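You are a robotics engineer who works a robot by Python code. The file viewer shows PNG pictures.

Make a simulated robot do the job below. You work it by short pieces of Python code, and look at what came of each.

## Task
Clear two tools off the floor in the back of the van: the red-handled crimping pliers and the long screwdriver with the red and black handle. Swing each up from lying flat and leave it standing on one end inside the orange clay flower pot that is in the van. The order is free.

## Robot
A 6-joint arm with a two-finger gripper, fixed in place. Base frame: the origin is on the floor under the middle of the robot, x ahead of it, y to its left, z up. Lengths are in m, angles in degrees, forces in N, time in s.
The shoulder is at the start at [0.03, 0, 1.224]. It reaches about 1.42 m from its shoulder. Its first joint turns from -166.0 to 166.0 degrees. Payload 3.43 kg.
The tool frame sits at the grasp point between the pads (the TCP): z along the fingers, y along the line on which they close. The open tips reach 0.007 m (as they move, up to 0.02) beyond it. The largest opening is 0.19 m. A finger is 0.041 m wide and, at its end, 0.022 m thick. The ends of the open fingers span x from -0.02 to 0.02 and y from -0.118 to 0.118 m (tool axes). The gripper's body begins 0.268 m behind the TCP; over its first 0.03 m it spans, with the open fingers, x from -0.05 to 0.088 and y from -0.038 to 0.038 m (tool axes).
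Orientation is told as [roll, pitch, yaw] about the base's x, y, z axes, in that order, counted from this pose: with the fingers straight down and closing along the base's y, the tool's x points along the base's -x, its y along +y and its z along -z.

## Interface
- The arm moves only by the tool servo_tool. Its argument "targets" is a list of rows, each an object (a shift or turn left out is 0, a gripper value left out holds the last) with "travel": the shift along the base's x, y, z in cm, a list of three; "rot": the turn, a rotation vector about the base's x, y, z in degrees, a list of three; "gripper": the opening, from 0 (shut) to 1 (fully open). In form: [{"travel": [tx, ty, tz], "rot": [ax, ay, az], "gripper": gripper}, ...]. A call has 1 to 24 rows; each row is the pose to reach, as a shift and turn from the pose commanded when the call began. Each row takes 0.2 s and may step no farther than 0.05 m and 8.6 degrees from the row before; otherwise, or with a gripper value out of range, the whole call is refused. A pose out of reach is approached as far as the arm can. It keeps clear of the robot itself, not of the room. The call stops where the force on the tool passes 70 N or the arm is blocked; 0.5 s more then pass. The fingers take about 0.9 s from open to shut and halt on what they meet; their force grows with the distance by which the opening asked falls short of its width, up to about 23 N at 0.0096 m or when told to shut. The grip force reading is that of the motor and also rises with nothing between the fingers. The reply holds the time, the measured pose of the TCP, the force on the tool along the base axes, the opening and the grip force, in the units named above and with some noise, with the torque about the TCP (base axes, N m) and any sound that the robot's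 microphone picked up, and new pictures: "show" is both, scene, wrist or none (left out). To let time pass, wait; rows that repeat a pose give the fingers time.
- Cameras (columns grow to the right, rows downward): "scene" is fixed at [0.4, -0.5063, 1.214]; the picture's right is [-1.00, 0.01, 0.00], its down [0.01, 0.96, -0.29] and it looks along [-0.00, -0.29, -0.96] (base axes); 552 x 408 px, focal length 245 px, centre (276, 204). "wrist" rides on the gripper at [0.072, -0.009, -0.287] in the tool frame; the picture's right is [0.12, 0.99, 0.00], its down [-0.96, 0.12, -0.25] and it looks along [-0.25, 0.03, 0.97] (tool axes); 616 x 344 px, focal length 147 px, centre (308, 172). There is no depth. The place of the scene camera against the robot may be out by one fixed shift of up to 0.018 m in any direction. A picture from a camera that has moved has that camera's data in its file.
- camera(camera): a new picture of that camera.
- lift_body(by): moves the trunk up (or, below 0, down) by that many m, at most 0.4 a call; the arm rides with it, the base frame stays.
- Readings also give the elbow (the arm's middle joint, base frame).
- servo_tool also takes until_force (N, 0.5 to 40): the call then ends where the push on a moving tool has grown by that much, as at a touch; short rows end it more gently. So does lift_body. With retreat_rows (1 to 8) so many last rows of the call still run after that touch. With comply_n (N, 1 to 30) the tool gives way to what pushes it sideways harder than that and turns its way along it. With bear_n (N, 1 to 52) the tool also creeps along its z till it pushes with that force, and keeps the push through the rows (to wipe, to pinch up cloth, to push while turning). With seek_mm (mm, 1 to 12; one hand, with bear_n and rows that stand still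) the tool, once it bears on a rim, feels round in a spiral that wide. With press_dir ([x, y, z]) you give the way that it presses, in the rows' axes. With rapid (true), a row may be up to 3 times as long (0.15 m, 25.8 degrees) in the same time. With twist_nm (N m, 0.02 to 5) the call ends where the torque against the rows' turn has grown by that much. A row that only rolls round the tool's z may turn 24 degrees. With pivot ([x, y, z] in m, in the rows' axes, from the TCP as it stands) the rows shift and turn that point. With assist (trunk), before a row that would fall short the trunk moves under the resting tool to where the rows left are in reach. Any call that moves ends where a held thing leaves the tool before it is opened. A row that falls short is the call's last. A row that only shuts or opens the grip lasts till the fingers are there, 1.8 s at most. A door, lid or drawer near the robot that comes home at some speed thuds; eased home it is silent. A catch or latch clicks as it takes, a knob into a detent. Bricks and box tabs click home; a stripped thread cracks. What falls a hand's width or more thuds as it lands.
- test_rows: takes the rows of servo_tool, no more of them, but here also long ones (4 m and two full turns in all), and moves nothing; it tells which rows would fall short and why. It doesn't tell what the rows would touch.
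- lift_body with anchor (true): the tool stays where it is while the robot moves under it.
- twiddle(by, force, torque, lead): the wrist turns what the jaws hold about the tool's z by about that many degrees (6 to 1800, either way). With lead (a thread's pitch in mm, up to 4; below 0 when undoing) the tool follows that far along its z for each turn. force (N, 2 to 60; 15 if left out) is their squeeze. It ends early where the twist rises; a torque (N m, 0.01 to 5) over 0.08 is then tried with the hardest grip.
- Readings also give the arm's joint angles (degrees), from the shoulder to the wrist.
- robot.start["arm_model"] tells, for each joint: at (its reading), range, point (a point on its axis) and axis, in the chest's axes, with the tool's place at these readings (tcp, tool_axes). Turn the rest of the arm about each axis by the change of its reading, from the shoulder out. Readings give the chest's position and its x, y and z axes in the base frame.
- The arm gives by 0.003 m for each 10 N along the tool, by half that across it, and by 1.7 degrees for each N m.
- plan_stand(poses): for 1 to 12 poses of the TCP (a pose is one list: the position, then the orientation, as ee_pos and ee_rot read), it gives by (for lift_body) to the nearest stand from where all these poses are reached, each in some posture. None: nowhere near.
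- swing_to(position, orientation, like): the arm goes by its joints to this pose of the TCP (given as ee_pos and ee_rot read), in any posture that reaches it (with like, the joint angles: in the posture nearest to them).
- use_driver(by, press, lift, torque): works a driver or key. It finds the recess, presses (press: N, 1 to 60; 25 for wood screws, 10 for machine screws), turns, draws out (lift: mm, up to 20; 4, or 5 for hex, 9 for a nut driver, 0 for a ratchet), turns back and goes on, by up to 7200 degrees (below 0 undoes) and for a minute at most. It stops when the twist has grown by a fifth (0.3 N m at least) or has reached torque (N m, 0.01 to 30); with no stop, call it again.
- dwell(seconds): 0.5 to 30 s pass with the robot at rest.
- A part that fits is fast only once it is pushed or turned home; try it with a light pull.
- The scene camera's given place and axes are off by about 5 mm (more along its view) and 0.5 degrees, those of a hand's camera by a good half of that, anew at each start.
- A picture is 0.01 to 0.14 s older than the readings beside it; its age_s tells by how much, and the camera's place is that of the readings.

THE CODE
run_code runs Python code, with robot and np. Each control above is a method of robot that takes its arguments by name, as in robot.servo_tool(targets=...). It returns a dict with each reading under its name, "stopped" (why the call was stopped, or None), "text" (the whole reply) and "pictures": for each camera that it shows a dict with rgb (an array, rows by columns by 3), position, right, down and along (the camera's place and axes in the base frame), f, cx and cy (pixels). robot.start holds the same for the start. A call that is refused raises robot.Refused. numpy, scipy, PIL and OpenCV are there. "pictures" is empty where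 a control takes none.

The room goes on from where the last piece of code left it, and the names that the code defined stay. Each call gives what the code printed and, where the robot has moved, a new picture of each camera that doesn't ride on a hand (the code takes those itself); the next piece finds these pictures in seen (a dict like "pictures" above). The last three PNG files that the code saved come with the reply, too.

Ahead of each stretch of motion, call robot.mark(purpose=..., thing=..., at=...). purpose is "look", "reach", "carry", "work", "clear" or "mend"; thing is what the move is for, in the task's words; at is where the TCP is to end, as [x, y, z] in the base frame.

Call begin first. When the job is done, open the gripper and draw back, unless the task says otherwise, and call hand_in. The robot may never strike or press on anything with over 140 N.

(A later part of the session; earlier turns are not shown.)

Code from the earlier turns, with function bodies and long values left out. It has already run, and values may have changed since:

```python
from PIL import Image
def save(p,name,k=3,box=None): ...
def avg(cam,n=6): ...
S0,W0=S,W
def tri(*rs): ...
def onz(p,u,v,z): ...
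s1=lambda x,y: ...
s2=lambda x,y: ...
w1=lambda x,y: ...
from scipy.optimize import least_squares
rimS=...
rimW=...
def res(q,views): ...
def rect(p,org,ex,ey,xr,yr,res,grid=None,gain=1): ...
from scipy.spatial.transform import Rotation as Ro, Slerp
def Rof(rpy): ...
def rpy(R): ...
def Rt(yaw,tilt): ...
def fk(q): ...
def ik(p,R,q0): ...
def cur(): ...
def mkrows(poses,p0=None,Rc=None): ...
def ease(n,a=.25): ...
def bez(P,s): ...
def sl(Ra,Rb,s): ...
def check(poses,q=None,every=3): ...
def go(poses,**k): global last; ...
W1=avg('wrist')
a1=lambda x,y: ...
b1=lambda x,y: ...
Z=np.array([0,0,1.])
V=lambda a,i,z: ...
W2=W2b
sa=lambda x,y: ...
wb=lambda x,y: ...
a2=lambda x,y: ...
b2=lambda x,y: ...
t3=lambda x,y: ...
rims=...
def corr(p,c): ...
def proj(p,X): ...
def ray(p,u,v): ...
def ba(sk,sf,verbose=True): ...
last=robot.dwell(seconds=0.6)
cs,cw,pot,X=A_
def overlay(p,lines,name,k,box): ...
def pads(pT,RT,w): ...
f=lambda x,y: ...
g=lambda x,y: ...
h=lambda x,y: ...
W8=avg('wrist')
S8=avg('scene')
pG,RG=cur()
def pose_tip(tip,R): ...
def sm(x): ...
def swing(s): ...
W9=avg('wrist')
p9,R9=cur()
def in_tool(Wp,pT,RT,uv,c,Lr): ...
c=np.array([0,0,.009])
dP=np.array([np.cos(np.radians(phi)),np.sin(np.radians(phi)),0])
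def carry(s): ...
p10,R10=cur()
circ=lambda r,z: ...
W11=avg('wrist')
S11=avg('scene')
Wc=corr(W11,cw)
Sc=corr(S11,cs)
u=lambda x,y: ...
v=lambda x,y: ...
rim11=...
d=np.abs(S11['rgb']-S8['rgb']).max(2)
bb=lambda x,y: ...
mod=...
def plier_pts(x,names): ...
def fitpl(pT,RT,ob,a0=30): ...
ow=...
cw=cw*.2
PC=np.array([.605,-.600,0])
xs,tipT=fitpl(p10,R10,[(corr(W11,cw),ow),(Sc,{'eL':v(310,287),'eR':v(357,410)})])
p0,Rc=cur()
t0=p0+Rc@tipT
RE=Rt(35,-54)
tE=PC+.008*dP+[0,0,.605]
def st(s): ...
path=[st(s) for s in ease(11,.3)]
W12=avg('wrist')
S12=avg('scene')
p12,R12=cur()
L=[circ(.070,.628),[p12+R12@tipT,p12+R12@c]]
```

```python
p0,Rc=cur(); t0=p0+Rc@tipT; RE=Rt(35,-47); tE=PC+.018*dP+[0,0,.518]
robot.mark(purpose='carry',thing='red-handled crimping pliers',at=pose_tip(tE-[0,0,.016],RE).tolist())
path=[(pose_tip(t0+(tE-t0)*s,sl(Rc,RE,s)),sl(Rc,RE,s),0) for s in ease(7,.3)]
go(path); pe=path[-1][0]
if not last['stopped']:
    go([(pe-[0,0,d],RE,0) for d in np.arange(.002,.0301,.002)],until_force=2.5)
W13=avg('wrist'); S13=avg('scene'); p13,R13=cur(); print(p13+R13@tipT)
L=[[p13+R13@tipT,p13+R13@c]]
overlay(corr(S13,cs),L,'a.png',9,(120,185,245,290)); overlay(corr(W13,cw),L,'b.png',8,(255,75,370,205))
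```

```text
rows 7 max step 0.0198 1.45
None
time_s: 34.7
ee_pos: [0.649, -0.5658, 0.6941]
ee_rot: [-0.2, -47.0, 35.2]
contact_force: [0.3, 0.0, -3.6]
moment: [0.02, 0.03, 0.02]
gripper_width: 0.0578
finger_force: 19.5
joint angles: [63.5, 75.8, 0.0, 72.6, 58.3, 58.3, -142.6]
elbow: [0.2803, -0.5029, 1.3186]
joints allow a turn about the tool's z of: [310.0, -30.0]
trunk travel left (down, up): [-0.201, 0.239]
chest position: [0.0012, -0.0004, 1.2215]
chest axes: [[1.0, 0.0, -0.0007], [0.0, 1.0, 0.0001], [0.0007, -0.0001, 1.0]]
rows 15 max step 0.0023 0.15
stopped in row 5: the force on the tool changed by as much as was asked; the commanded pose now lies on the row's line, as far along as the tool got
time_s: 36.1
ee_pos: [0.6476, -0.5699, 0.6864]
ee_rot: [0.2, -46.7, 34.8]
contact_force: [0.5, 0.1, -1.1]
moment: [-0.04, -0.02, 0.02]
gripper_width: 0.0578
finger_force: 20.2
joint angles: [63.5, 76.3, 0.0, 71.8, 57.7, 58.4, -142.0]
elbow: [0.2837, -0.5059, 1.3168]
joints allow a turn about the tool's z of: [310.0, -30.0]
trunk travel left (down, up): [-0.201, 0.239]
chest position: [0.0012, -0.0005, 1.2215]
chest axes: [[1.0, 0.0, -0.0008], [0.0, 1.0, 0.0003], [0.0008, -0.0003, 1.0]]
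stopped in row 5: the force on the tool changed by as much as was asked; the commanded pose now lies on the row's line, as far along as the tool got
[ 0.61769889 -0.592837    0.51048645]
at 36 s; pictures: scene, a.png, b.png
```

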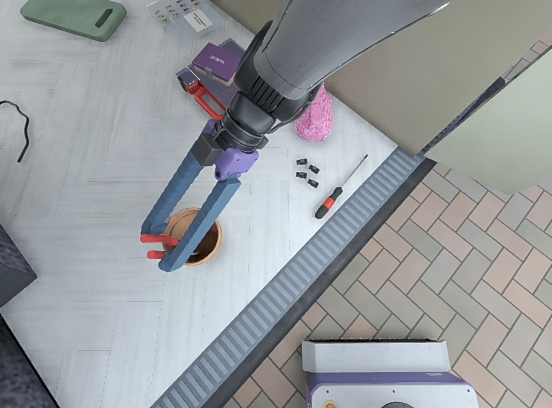

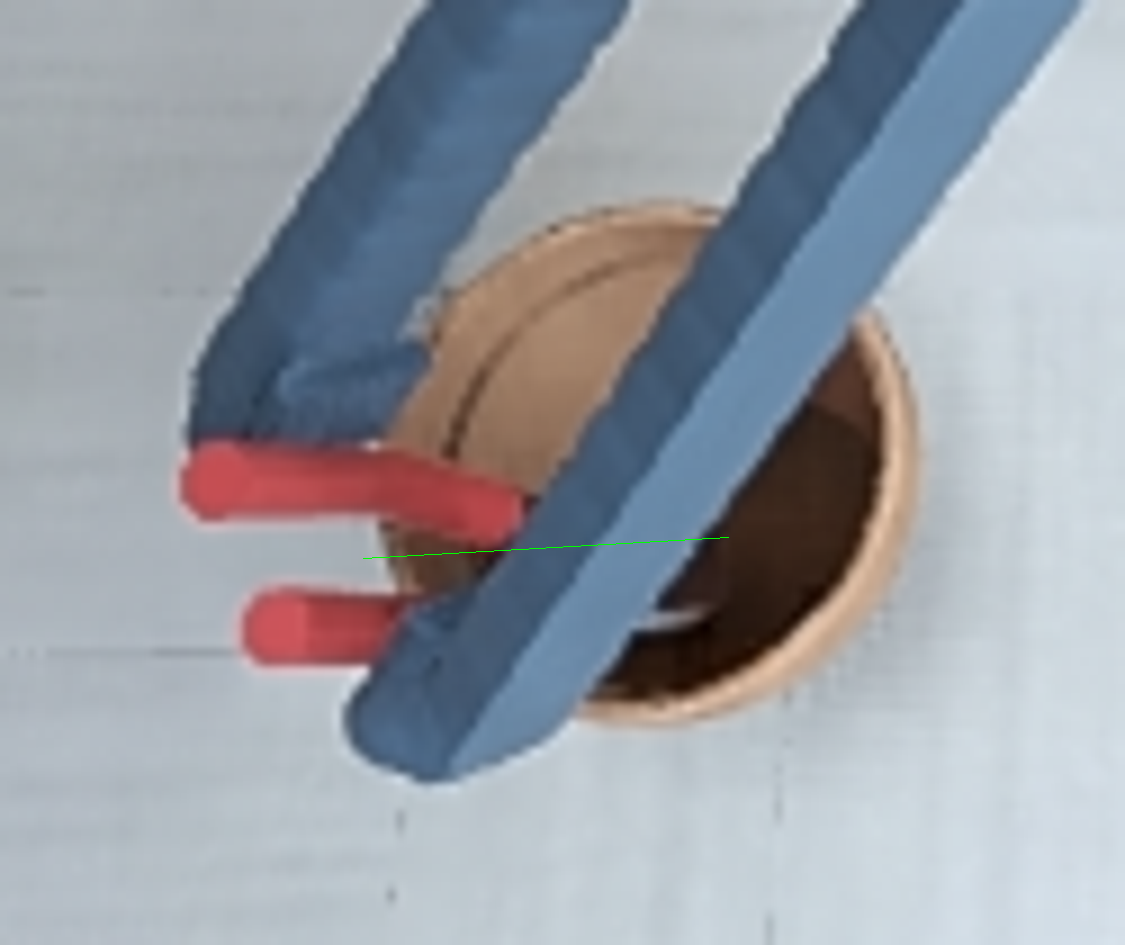

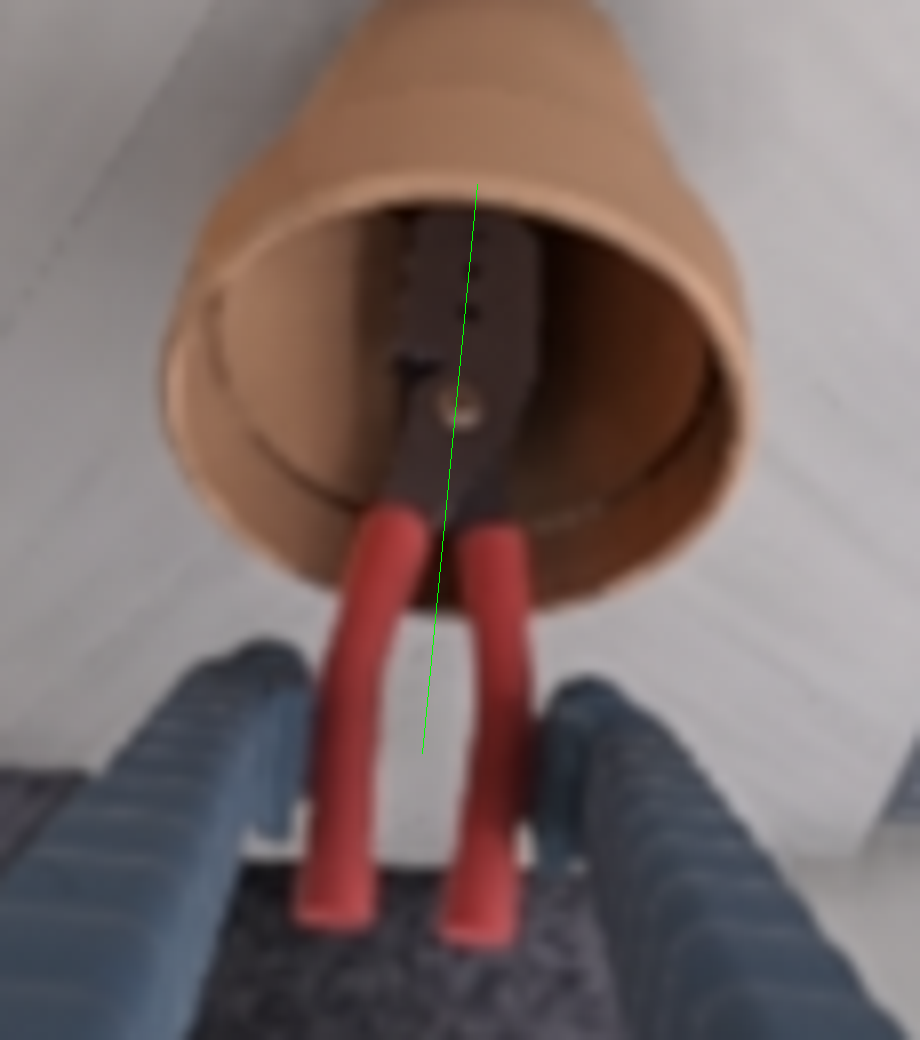

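```python
p0,Rc=cur()
robot.mark(purpose='clear',thing='red-handled crimping pliers',at=p0.tolist())
go([(p0,Rc,g) for g in (.056,.064,.072,.08,.09,.105)])
W14=avg('wrist'); S14=avg('scene')
save(S14,'a.png',9,(120,185,245,290)); save(W14,'b.png',8,(255,75,370,205))
```

```text
rows 6 max step 0 0
None
time_s: 38.8
ee_pos: [0.648, -0.5696, 0.686]
ee_rot: [0.0, -46.9, 35.2]
contact_force: [-0.1, -0.4, 0.4]
mean force: [0.13, -0.17, 0.18]
moment: [-0.01, 0.04, 0.02]
gripper_width: 0.105
finger_force: 0.0
joint angles: [63.5, 76.4, 0.0, 71.5, 57.8, 58.6, -142.2]
elbow: [0.2825, -0.5042, 1.3125]
joints allow a turn about the tool's z of: [310.0, -30.0]
trunk travel left (down, up): [-0.201, 0.239]
chest position: [0.0011, -0.0005, 1.2215]
chest axes: [[1.0, 0.0, -0.0006], [0.0, 1.0, 0.0003], [0.0006, -0.0003, 1.0]]
at 39 s; pictures: scene, a.png, b.png
```

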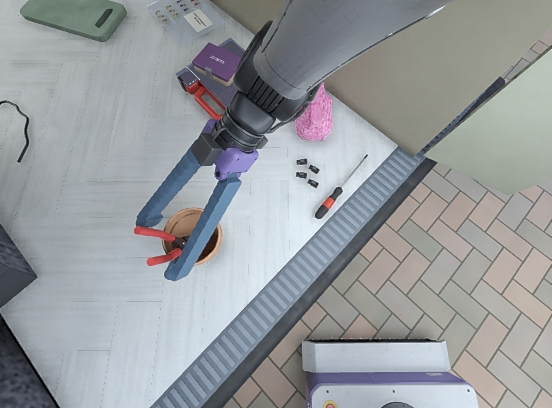

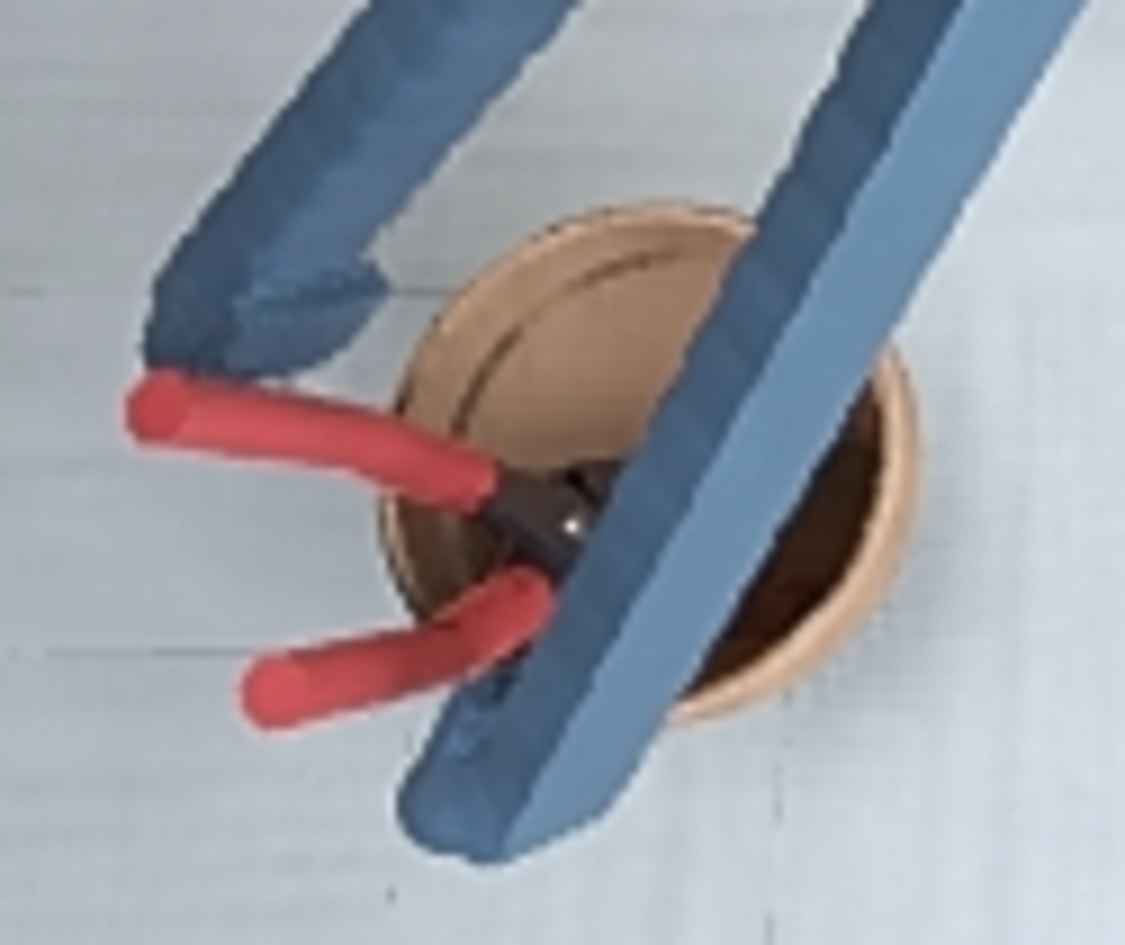

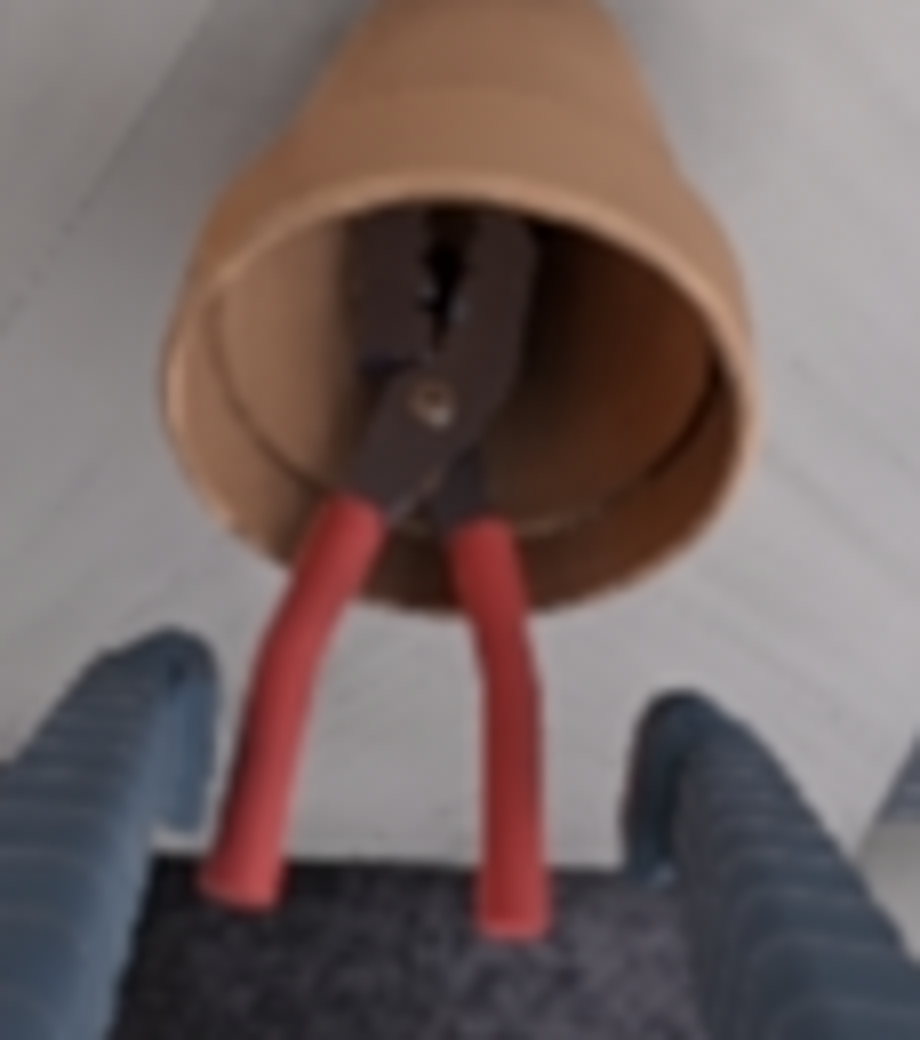

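```python
Sc=corr(S14,cs)
butt=onz(Sc,*s2(363,882),.509); stip=onz(Sc,*s2(875,245),.508); a=(butt-stip); a[2]=0; Ls=np.linalg.norm(a); a/=Ls; ys=np.degrees(np.arctan2(a[1],a[0])); print(butt,stip,Ls,ys)
im=Image.new('RGB',(1280,960)); im.paste(rect(Sc,butt,-a,np.cross(Z,-a),(-.02,.3),(-.06,.06),.00025,.01),(0,0)); im.paste(rect(corr(W1,cw),butt,-a,np.cross(Z,-a),(-.02,.3),(-.06,.06),.00025,.01),(0,480)); im.save('a.png')
overlay(corr(W0,cw),[[V(-.653,.588,z) for z in (.5,.7,.9,.96)],[V(-.653,i,.496) for i in (.588,1,1.5)],[V(-.653,i,.9) for i in (.588,.7,.8,.9)]],'b.png',2,(0,0,616,344))
```

```text
[ 0.28529022 -0.6683333   0.509     ] [ 0.11042789 -0.87611919  0.508     ] 0.27157284983006236 49.917694381568396
at 39 s; pictures: a.png, b.png
```

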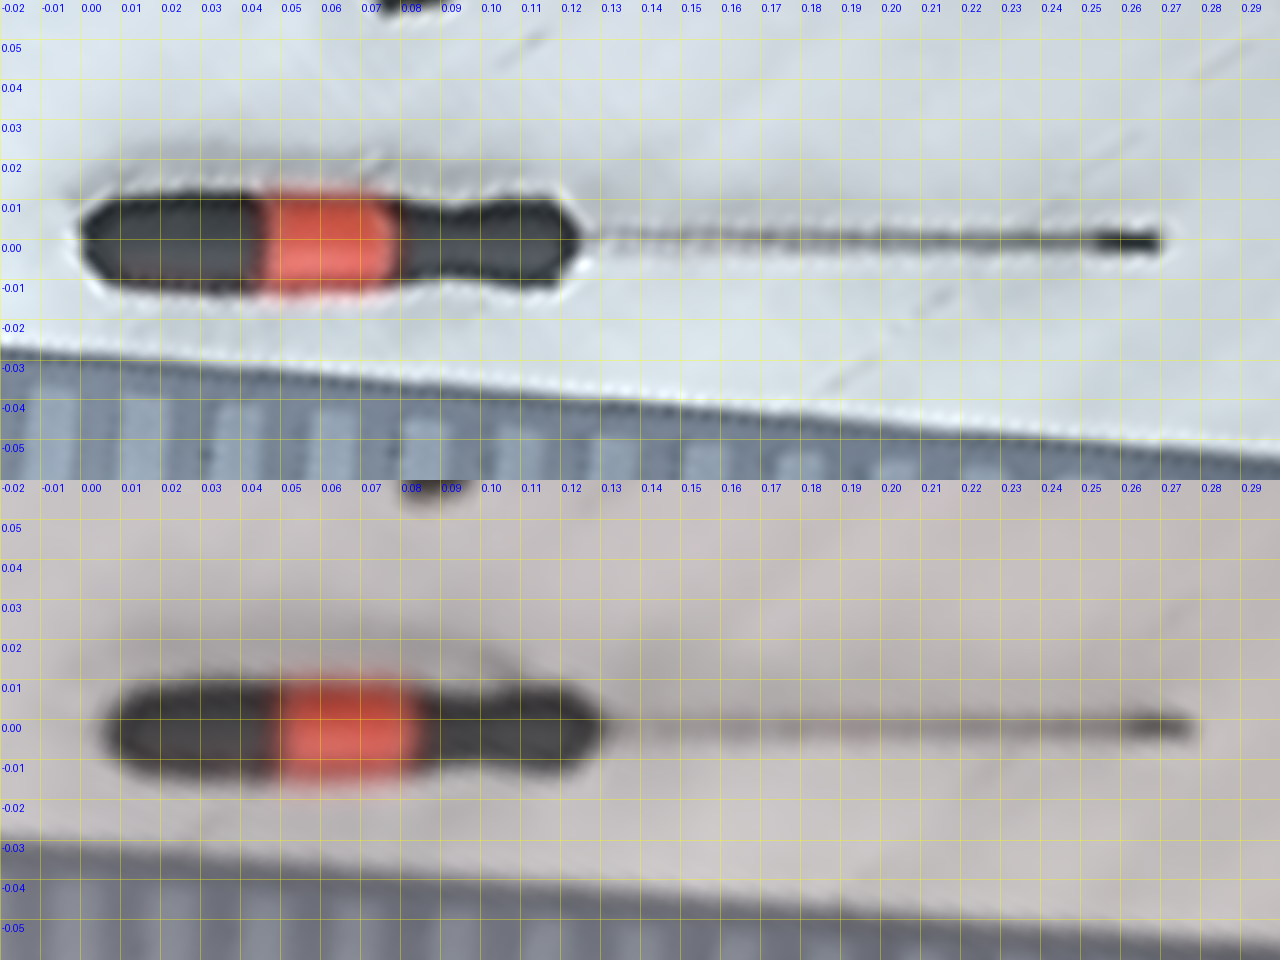

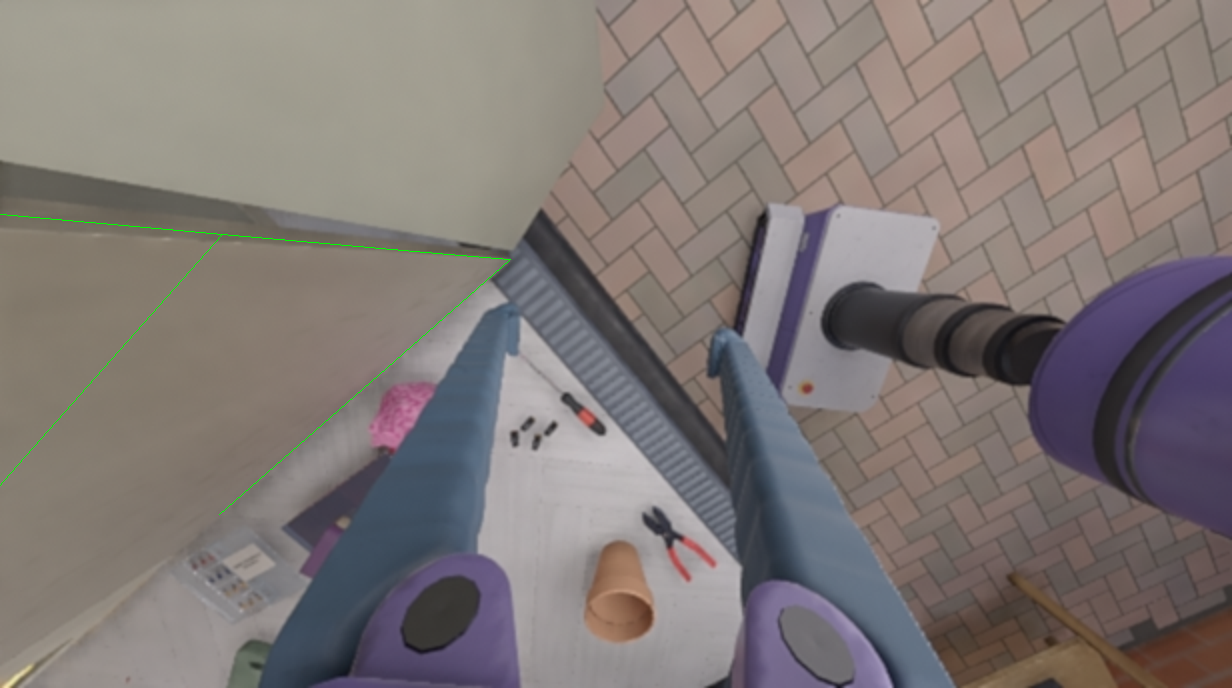

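```python
Gs=butt-.106*a+.001*np.cross(Z,a); Gs[2]=.519; Rs=Rt(ys,-22)
robot.mark(purpose='reach',thing='long screwdriver with the red and black handle',at=Gs.tolist())
p0,Rc=cur(); pre=Gs+[0,0,.028]
path=[(bez([p0,p0-.2*dP+[0,0,.04],pre+[.02,.01,.11],pre],s),sl(Rc,Rs,sm((s-.08)/.72)),float(np.interp(s,[0,.02,.2,.65,1],[.112,.118,.118,.046,.046]))) for s in ease(19,.3)]
check(path,every=2); go(path)
W15=avg('wrist'); S15=avg('scene'); pT,RT=cur()
L=[[[*(pT+RT[:,1]*sg*.023)[:2],.509] for sg in (-1,1)],[[*(pT+a*sg)[:2],.509] for sg in (-.167,.104)]]
overlay(corr(S15,cs),pads(pT,RT,.046)+L,'a.png',8,(280,120,420,235)); overlay(corr(W15,cw),pads(pT,RT,.046)+L,'b.png',8,(255,60,365,205))
```

```text
0 [ 0.645 -0.572  0.687] [  64.   77.    0.   71.   57.   59. -142.] 0.0 elb [ 0.28 -0.51  1.31] wr [ 0.4  -0.75  0.97] walls 0.4 0.76
2 [ 0.618 -0.589  0.692] [  66.   77.    0.   70.   56.   60. -142.] 0.0 elb [ 0.26 -0.52  1.31] wr [ 0.37 -0.76  0.98] walls 0.37 0.79
4 [ 0.562 -0.622  0.697] [  70.   76.    0.   69.   51.   63. -142.] 0.0 elb [ 0.22 -0.53  1.31] wr [ 0.32 -0.8   0.99] walls 0.31 0.85
6 [ 0.48  -0.66   0.694] [  74.   76.    0.   67.   43.   63. -142.] 0.0 elb [ 0.18 -0.54  1.32] wr [ 0.27 -0.83  1.01] walls 0.25 0.91
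8 [ 0.398 -0.692  0.678] [  77.   75.    0.   66.   33.   61. -142.] 0.0 elb [ 0.16 -0.55  1.33] wr [ 0.23 -0.84  1.03] walls 0.22 0.94
10 [ 0.324 -0.716  0.652] [  79.   75.    0.   67.   25.   57. -144.] 0.0 elb [ 0.14 -0.55  1.33] wr [ 0.2  -0.85  1.02] walls 0.19 0.97
12 [ 0.265 -0.734  0.617] [  81.   76.    0.   66.   21.   55. -145.] 0.0 elb [ 0.12 -0.56  1.31] wr [ 0.16 -0.85  1.  ] walls 0.16 1.0
14 [ 0.23  -0.744  0.58 ] [  83.   80.    0.   62.   19.   55. -147.] 0.0 elb [ 0.1  -0.57  1.28] wr [ 0.13 -0.86  0.97] walls 0.13 1.03
16 [ 0.218 -0.748  0.556] [  84.   83.    0.   59.   19.   55. -147.] 0.0 elb [ 0.09 -0.57  1.25] wr [ 0.12 -0.87  0.94] walls 0.12 1.04
18 [ 0.216 -0.749  0.547] [  84.   84.    0.   58.   19.   55. -147.] 0.0 elb [ 0.09 -0.57  1.24] wr [ 0.12 -0.87  0.93] walls 0.12 1.04
rows 19 max step 0.0461 4.5
None
time_s: 43.1
ee_pos: [0.2174, -0.7468, 0.5488]
ee_rot: [0.1, -22.0, 49.9]
contact_force: [-0.8, -0.3, -0.2]
moment: [-0.03, 0.04, -0.02]
gripper_width: 0.046
finger_force: 0.0
joint angles: [84.2, 83.2, 0.0, 58.9, 19.0, 55.2, -147.4]
elbow: [0.0875, -0.5686, 1.2499]
joints allow a turn about the tool's z of: [320.0, -20.0]
trunk travel left (down, up): [-0.201, 0.239]
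chest position: [0.0002, 0.0004, 1.2229]
chest axes: [[1.0, 0.0, -0.0002], [0.0, 1.0, 0.0001], [0.0002, -0.0001, 1.0]]
at 43 s; pictures: scene, a.png, b.png
```

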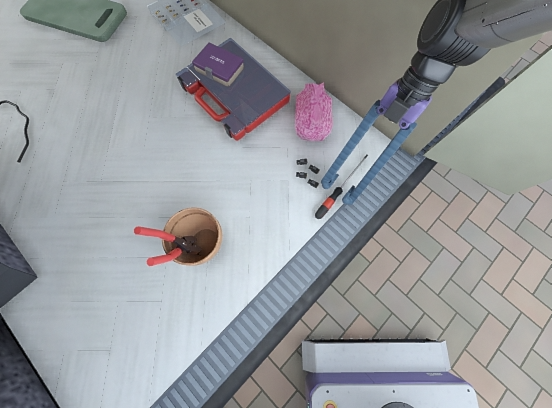

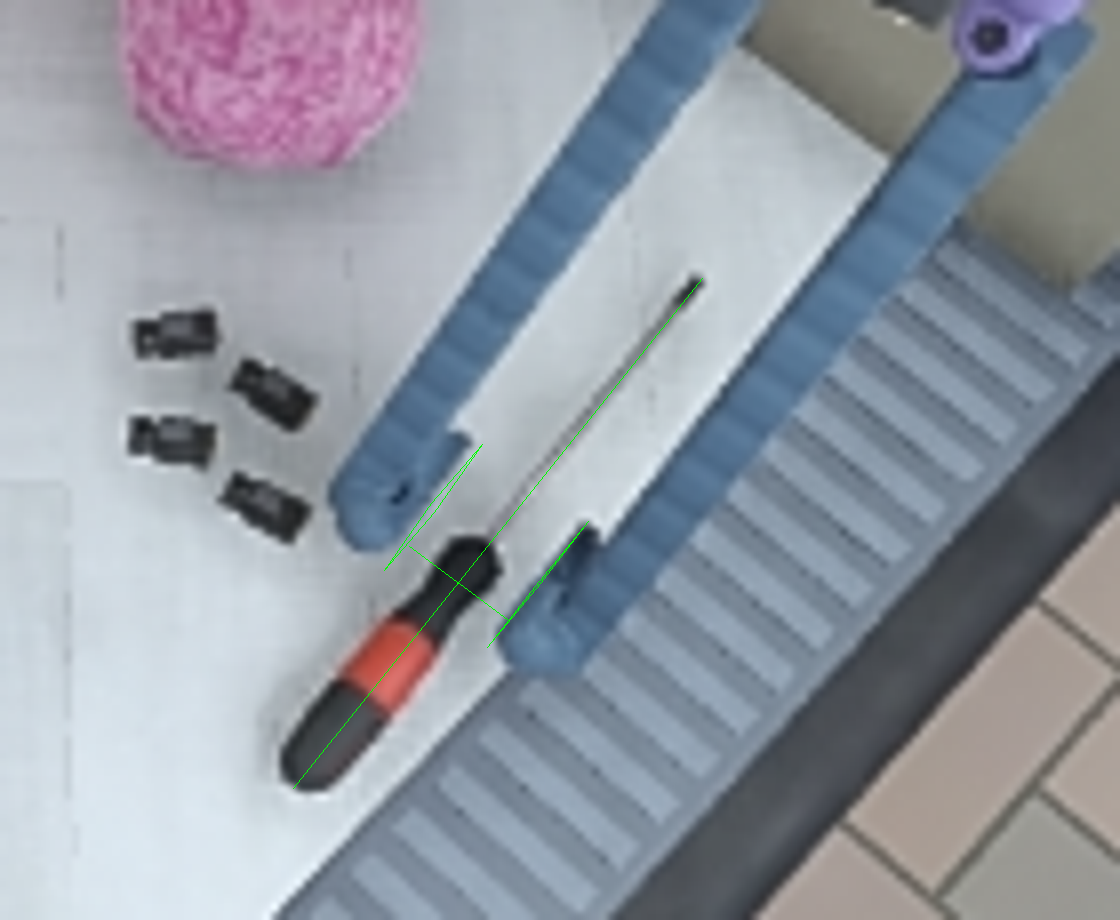

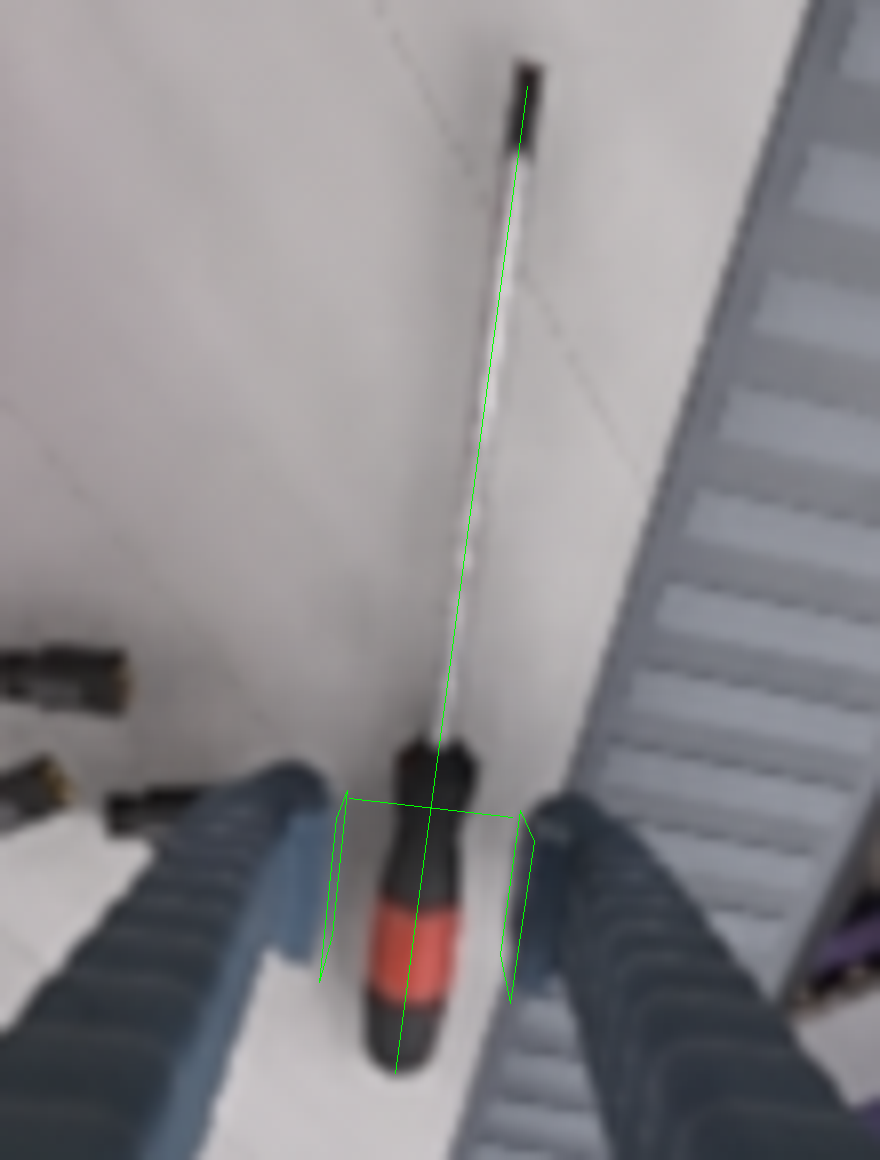

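```python
p0,Rc=cur(); off=-.001*a
path=[(p0+off*min(1,d/.008)+[0,0,-d],Rs,.04) for d in [.005,.010,.015,.020,.024]+list(np.arange(.026,.0381,.0015))]
go(path,until_force=2.5)
p0,Rc=cur()
if p0[2]<.525:
    go([(p0+[0,0,.001],Rc,g) for g in (.03,.02,0)])
W16=avg('wrist'); S16=avg('scene'); pG,RG=cur()
save(S16,'a.png',8,(280,120,420,235)); save(W16,'b.png',8,(255,60,365,215)); save(S16,'c.png',10,(125,195,235,280))
```

```text
rows 14 max step 0.005 0.09
stopped in row 8: the force on the tool changed by as much as was asked; the commanded pose now lies on the row's line, as far along as the tool got
time_s: 45.1
ee_pos: [0.2179, -0.748, 0.5239]
ee_rot: [0.1, -22.0, 49.9]
contact_force: [-0.4, -0.8, -0.7]
moment: [-0.02, 0.02, -0.06]
gripper_width: 0.04
finger_force: 0.1
joint angles: [84.3, 85.8, 0.0, 56.2, 19.0, 55.3, -147.4]
elbow: [0.0922, -0.5695, 1.221]
joints allow a turn about the tool's z of: [320.0, -20.0]
trunk travel left (down, up): [-0.201, 0.239]
chest position: [0.0002, 0.0003, 1.2229]
chest axes: [[1.0, 0.0, -0.0002], [0.0, 1.0, 0.0002], [0.0002, -0.0002, 1.0]]
stopped in row 8: the force on the tool changed by as much as was asked; the commanded pose now lies on the row's line, as far along as the tool got
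rows 3 max step 0.001 0
None
time_s: 46.2
ee_pos: [0.2169, -0.7496, 0.5246]
ee_rot: [0.0, -22.0, 49.9]
contact_force: [0.7, 1.2, 2.3]
mean force: [-0.15, -0.02, 0.54]
moment: [0.02, 0.02, 0.01]
gripper_width: 0.0276
finger_force: 22.7
joint angles: [84.3, 85.7, 0.0, 56.2, 18.9, 55.4, -147.4]
elbow: [0.0922, -0.5695, 1.221]
joints allow a turn about the tool's z of: [320.0, -20.0]
trunk travel left (down, up): [-0.201, 0.239]
chest position: [0.0002, 0.0002, 1.2229]
chest axes: [[1.0, 0.0, -0.0002], [0.0, 1.0, 0.0002], [0.0002, -0.0002, 1.0]]
at 46 s; pictures: scene, a.png, b.png, c.png
```

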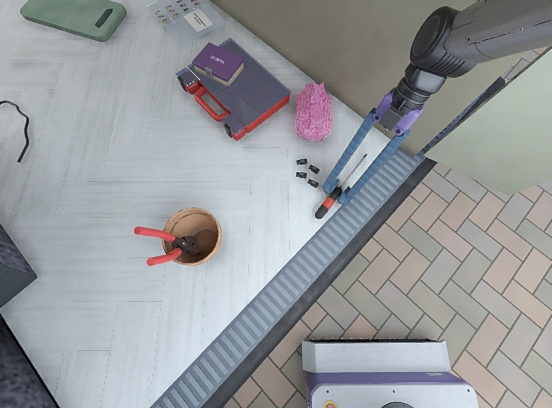

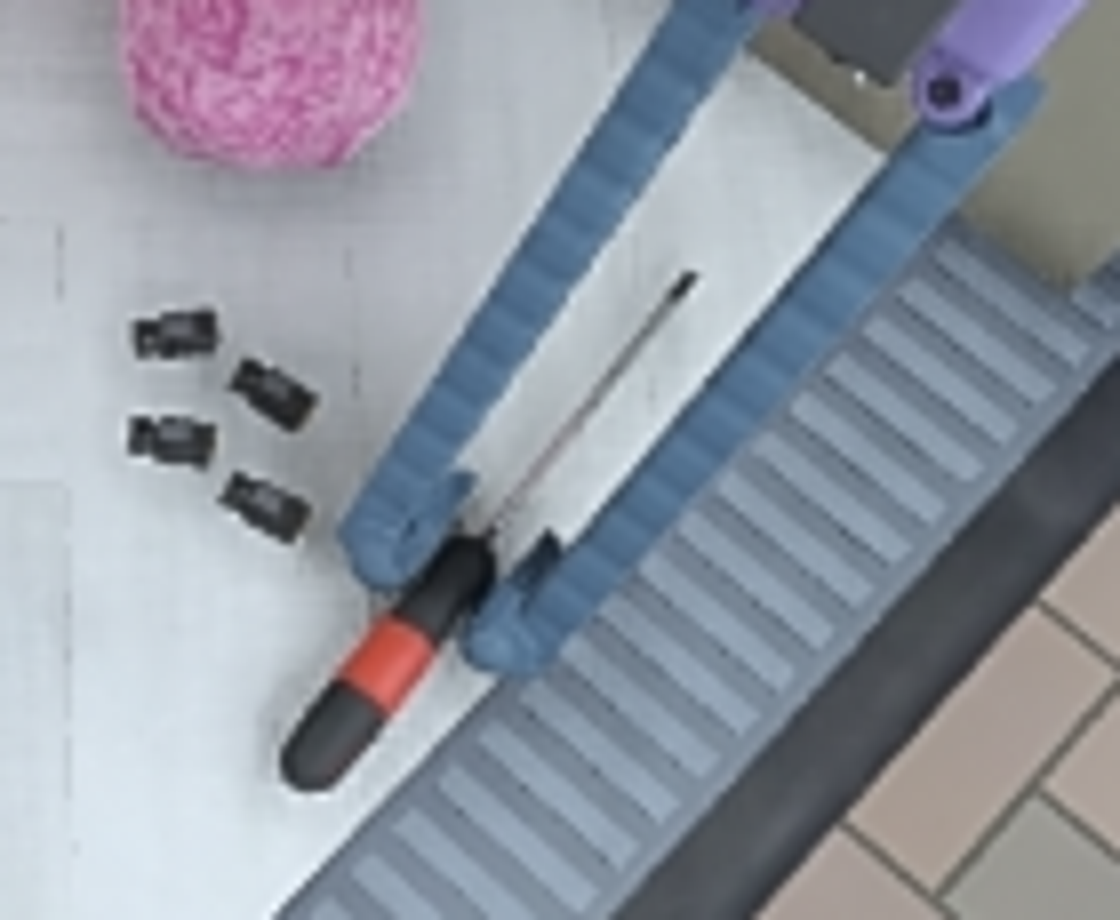

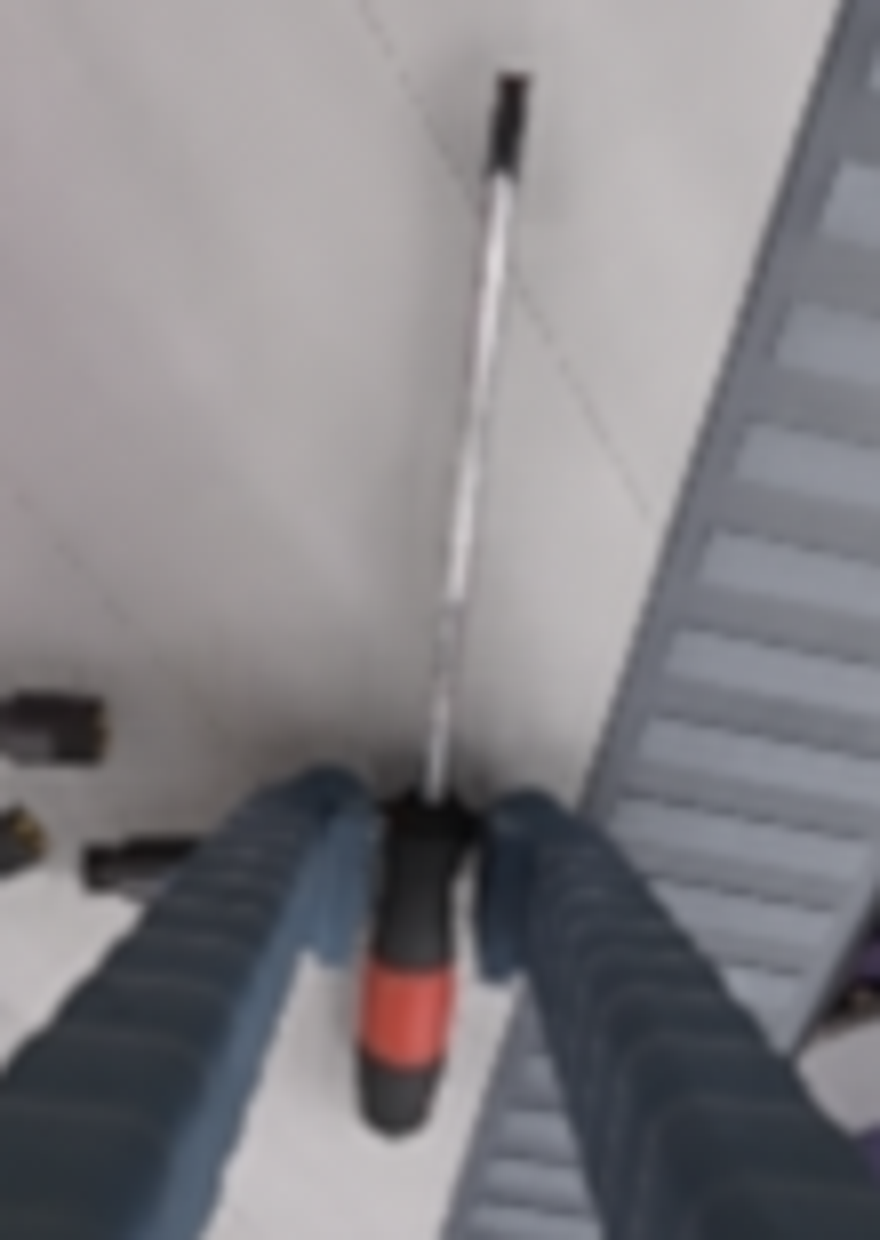

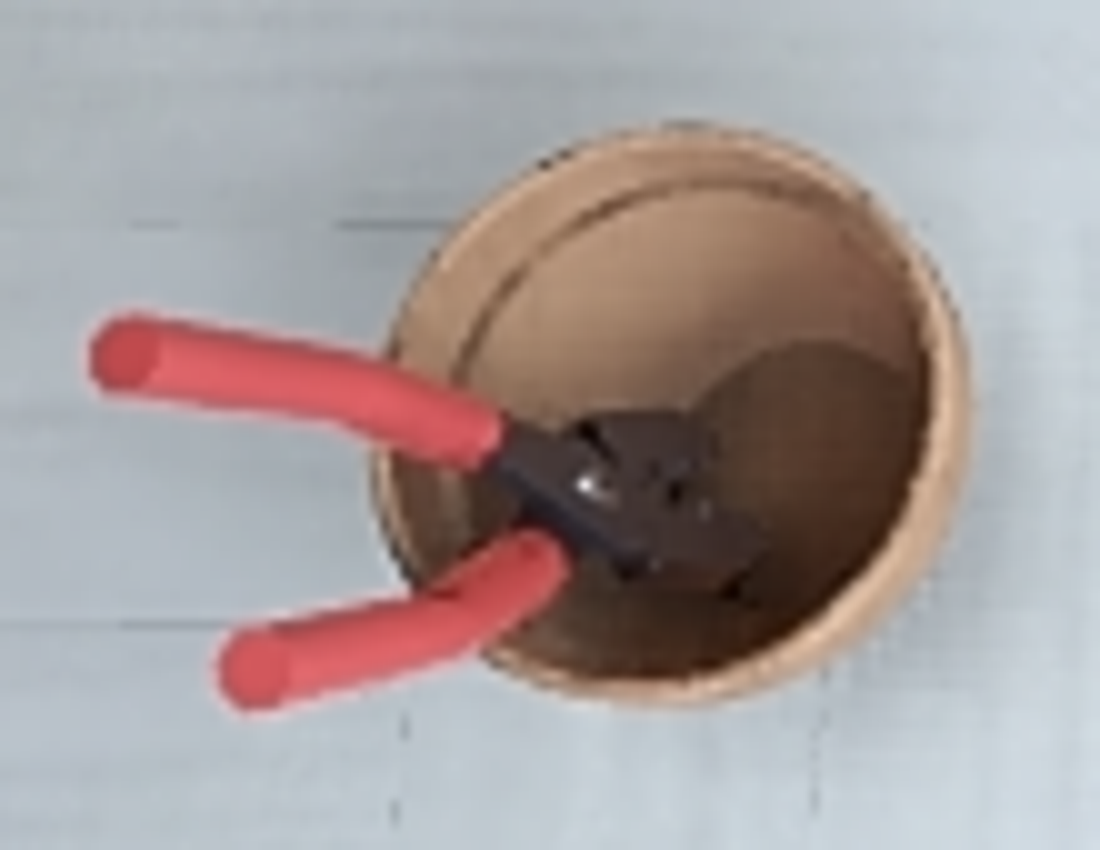

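```python
robot.mark(purpose='carry',thing='long screwdriver with the red and black handle',at=[.612,-.596,.612])
Rz=lambda d:Ro.from_euler('z',d,degrees=True).as_matrix()
p0,Rc=cur()
dz=[.002,.006,.012,.02,.03,.04,.049,.056,.06]; ro=[0,0,0,2,7,14,22,28,31]
path=[(p0+[0,0,z_]+np.array([.035,.008,0])*r_/31,Rt(ys,-22-3*r_/31)@Rz(r_),0) for z_,r_ in zip(dz,ro)]
check(path,every=4); go(path)
W17=avg('wrist'); S17=avg('scene'); p17,R17=cur()
save(S17,'a.png',8,(270,120,420,245)); save(W17,'b.png',8,(255,60,365,215))
```

```text
0 [ 0.217 -0.75   0.527] [  84.   86.    0.   56.   19.   55. -147.] 0.0 elb [ 0.09 -0.57  1.22] wr [ 0.12 -0.87  0.91] walls 0.12 1.04
4 [ 0.225 -0.748  0.555] [  84.   83.    0.   58.   19.   56. -140.] 0.0 elb [ 0.09 -0.57  1.24] wr [ 0.12 -0.87  0.94] walls 0.12 1.04
8 [ 0.252 -0.742  0.585] [  83.   82.    0.   58.   21.   60. -116.] 0.0 elb [ 0.1  -0.57  1.26] wr [ 0.14 -0.88  0.96] walls 0.13 1.03
rows 9 max step 0.0129 8.04
None
time_s: 48.5
ee_pos: [0.2517, -0.741, 0.5842]
ee_rot: [13.9, -21.2, 16.1]
contact_force: [-0.5, -0.7, -1.1]
moment: [0.02, 0.06, 0.0]
gripper_width: 0.0276
finger_force: 23.0
joint angles: [82.9, 81.8, 0.0, 57.9, 20.9, 59.9, -115.3]
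elbow: [0.0992, -0.5652, 1.2627]
joints allow a turn about the tool's z of: [280.0, -50.0]
trunk travel left (down, up): [-0.201, 0.239]
chest position: [0.0004, 0.0001, 1.2229]
chest axes: [[1.0, 0.0, -0.0004], [0.0, 1.0, 0.0003], [0.0004, -0.0003, 1.0]]
at 48 s; pictures: scene, a.png, b.png
```

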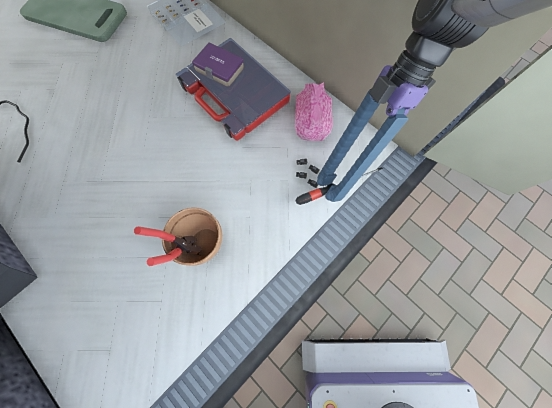

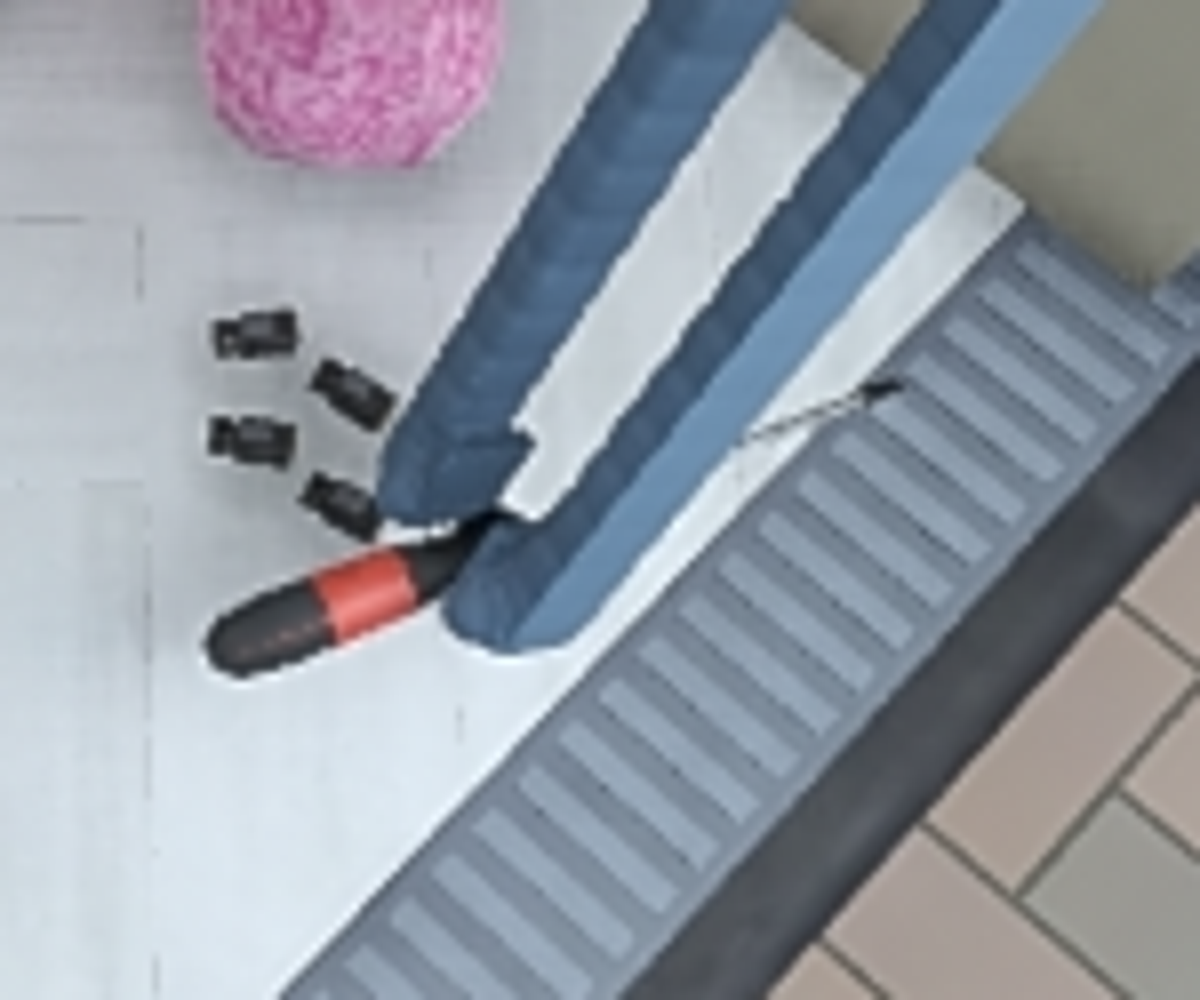

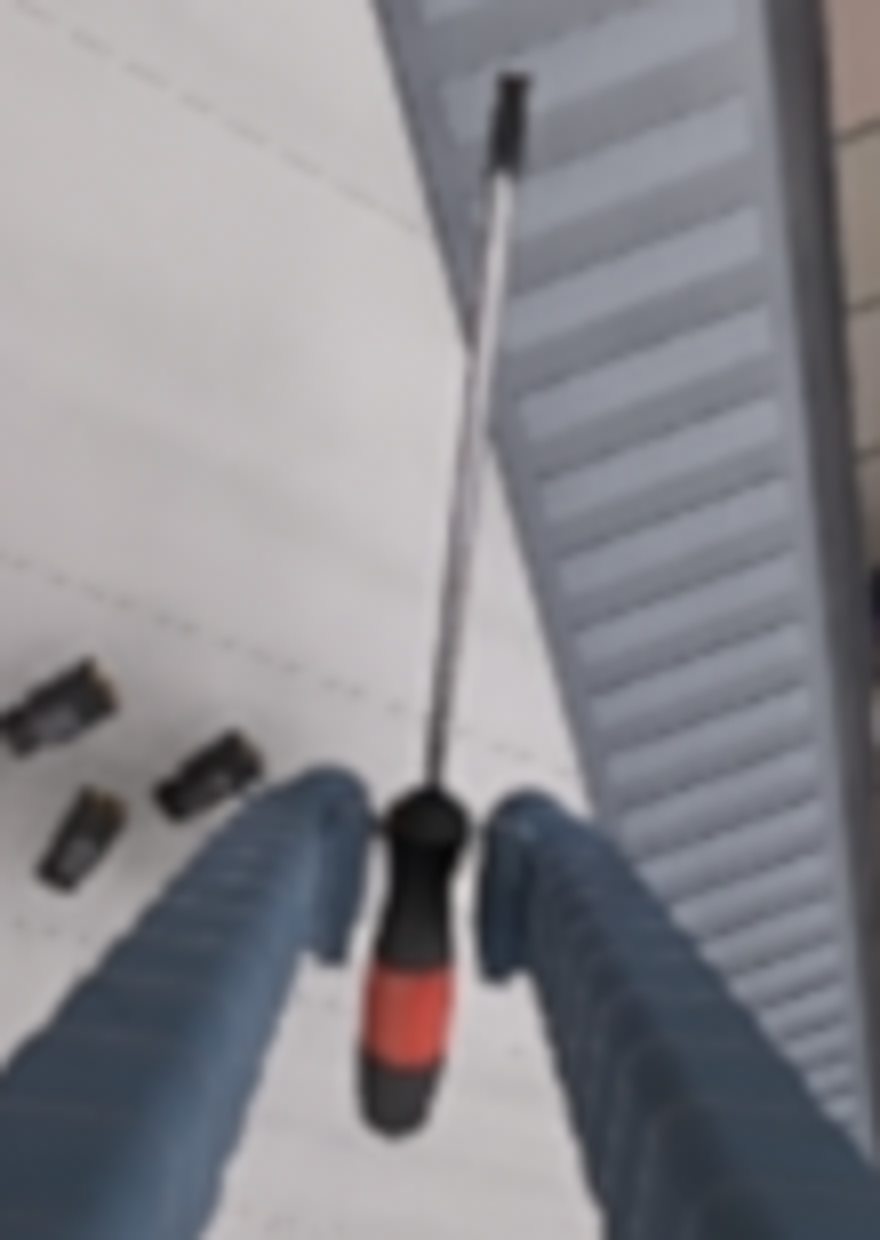

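```python
Sc,Wc=corr(S17,cs),corr(W17,cw); k7=lambda x,y:(255+x/8,60+y/8); s7=lambda x,y:(270+x/8,120+y/8)
tp=tri(ray(Sc,*s7(903,383)),ray(Wc,*k7(514,73))); rd=tri(ray(Sc,*s7(366,594)),ray(Wc,*k7(406,1015))); print(R17.T@(tp[0]-p17),tp[1],R17.T@(rd[0]-p17),rd[1])
buttT=RG.T@(butt-pG); stipT=RG.T@(stip-pG); buttT[1]=0; stipT[1]=0; print(buttT,stipT)
cc=lambda x,y:(125+x/10,195+y/10)
eL=onz(Sc,*cc(125,355),.715); eR=onz(Sc,*cc(252,670),.715); m=(eL+eR)/2-PC; print(eL,eR,np.linalg.norm(eL-eR),'dir',np.degrees(np.arctan2(m[1],m[0])),np.hypot(*m[:2]),'normal',np.degrees(np.arctan2(*(eR-eL)[1::-1]))-90, onz(Sc,*cc(765,545),.506)-PC, onz(Sc,*cc(720,450),.506)-PC)
phi=27; dP=np.array([np.cos(np.radians(phi)),np.sin(np.radians(phi)),0]); RE=Rt(phi,-53)@Rz(180)
bE=PC-.014*dP+[0,0,.648]; pE=bE-RE@buttT; p0,Rc=cur()
path=[(bez([p0,p0+[.08,-.005,.09],[.45,-.69,.79],pE+[-.03,-.015,.025],pE],s),Rt(ys+(phi-ys)*s,-25-28*sm(s))@Rz(31+149*s),0) for s in ease(24,.14)]
for p,R,_ in path:
    t_=p+R@buttT; print(round(np.hypot(*(t_-PC)[:2]),3),round(t_[2],3),end=' | ')
print(); check(path,every=3); rows=mkrows(path)
```

```text
[ 0.16196946 -0.00335053 -0.04679324] [0.0009148615164777298, 0.0009148615164777196] [-0.04160211  0.00139248  0.02581002] [0.0010943262850197097, 0.001094326285019681]
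[-0.09263641  0.          0.05425268] [ 0.15953614  0.         -0.04655311]
[ 0.68799909 -0.59589823  0.715     ] [ 0.65318321 -0.53284595  0.715     ] 0.07202593038155951 dir 28.509996827821624 0.07464279716245024 normal 28.906375564214443 [0.01130598 0.02025171 0.506     ] [ 0.02642441 -0.00686643  0.506     ]
0.272 0.571 | 0.266 0.578 | 0.257 0.589 | 0.245 0.604 | 0.235 0.619 | 0.226 0.634 | 0.217 0.647 | 0.209 0.659 | 0.2 0.668 | 0.191 0.676 | 0.181 0.682 | 0.169 0.686 | 0.157 0.687 | 0.143 0.687 | 0.128 0.685 | 0.112 0.682 | 0.095 0.678 | 0.078 0.673 | 0.061 0.667 | 0.045 0.661 | 0.03 0.655 | 0.02 0.651 | 0.015 0.649 | 0.014 0.648 | 
0 [ 0.254 -0.741  0.587] [  83.   82.    0.   58.   21.   59. -114.] 0.0 elb [ 0.1  -0.57  1.26] wr [ 0.14 -0.87  0.96] walls 0.13 1.03
3 [ 0.29  -0.739  0.626] [ 81.  78.   0.  61.  23.  60. -96.] 0.0 elb [ 0.12 -0.56  1.29] wr [ 0.17 -0.87  1.  ] walls 0.15 1.01
6 [ 0.347 -0.725  0.678] [ 79.  75.   0.  63.  28.  62. -71.] 0.0 elb [ 0.14 -0.55  1.33] wr [ 0.2  -0.87  1.04] walls 0.18 0.98
9 [ 0.408 -0.702  0.722] [ 77.  73.   0.  65.  34.  65. -48.] 0.0 elb [ 0.15 -0.54  1.35] wr [ 0.23 -0.86  1.06] walls 0.21 0.95
12 [ 0.469 -0.673  0.752] [ 75.  71.   0.  68.  42.  66. -26.] 0.0 elb [ 0.17 -0.54  1.36] wr [ 0.25 -0.84  1.06] walls 0.24 0.92
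15 [ 0.525 -0.644  0.767] [73. 71.  0. 72. 50. 65. -6.] 0.0 elb [ 0.19 -0.53  1.37] wr [ 0.27 -0.81  1.05] walls 0.27 0.89
18 [ 0.571 -0.618  0.767] [71. 71.  0. 76. 58. 64. 12.] 0.0 elb [ 0.21 -0.52  1.36] wr [ 0.29 -0.78  1.03] walls 0.3 0.85
21 [ 0.6   -0.603  0.757] [70. 72.  0. 79. 64. 62. 29.] 0.0 elb [ 0.22 -0.52  1.36] wr [ 0.31 -0.76  1.01] walls 0.33 0.83
23 [ 0.604 -0.601  0.755] [70. 72.  0. 80. 65. 61. 33.] 0.0 elb [ 0.22 -0.52  1.36] wr [ 0.31 -0.75  1.  ] walls 0.34 0.82
rows 24 max step 0.0264 8.38
at 48 s; pictures: none, as the robot has not moved
```

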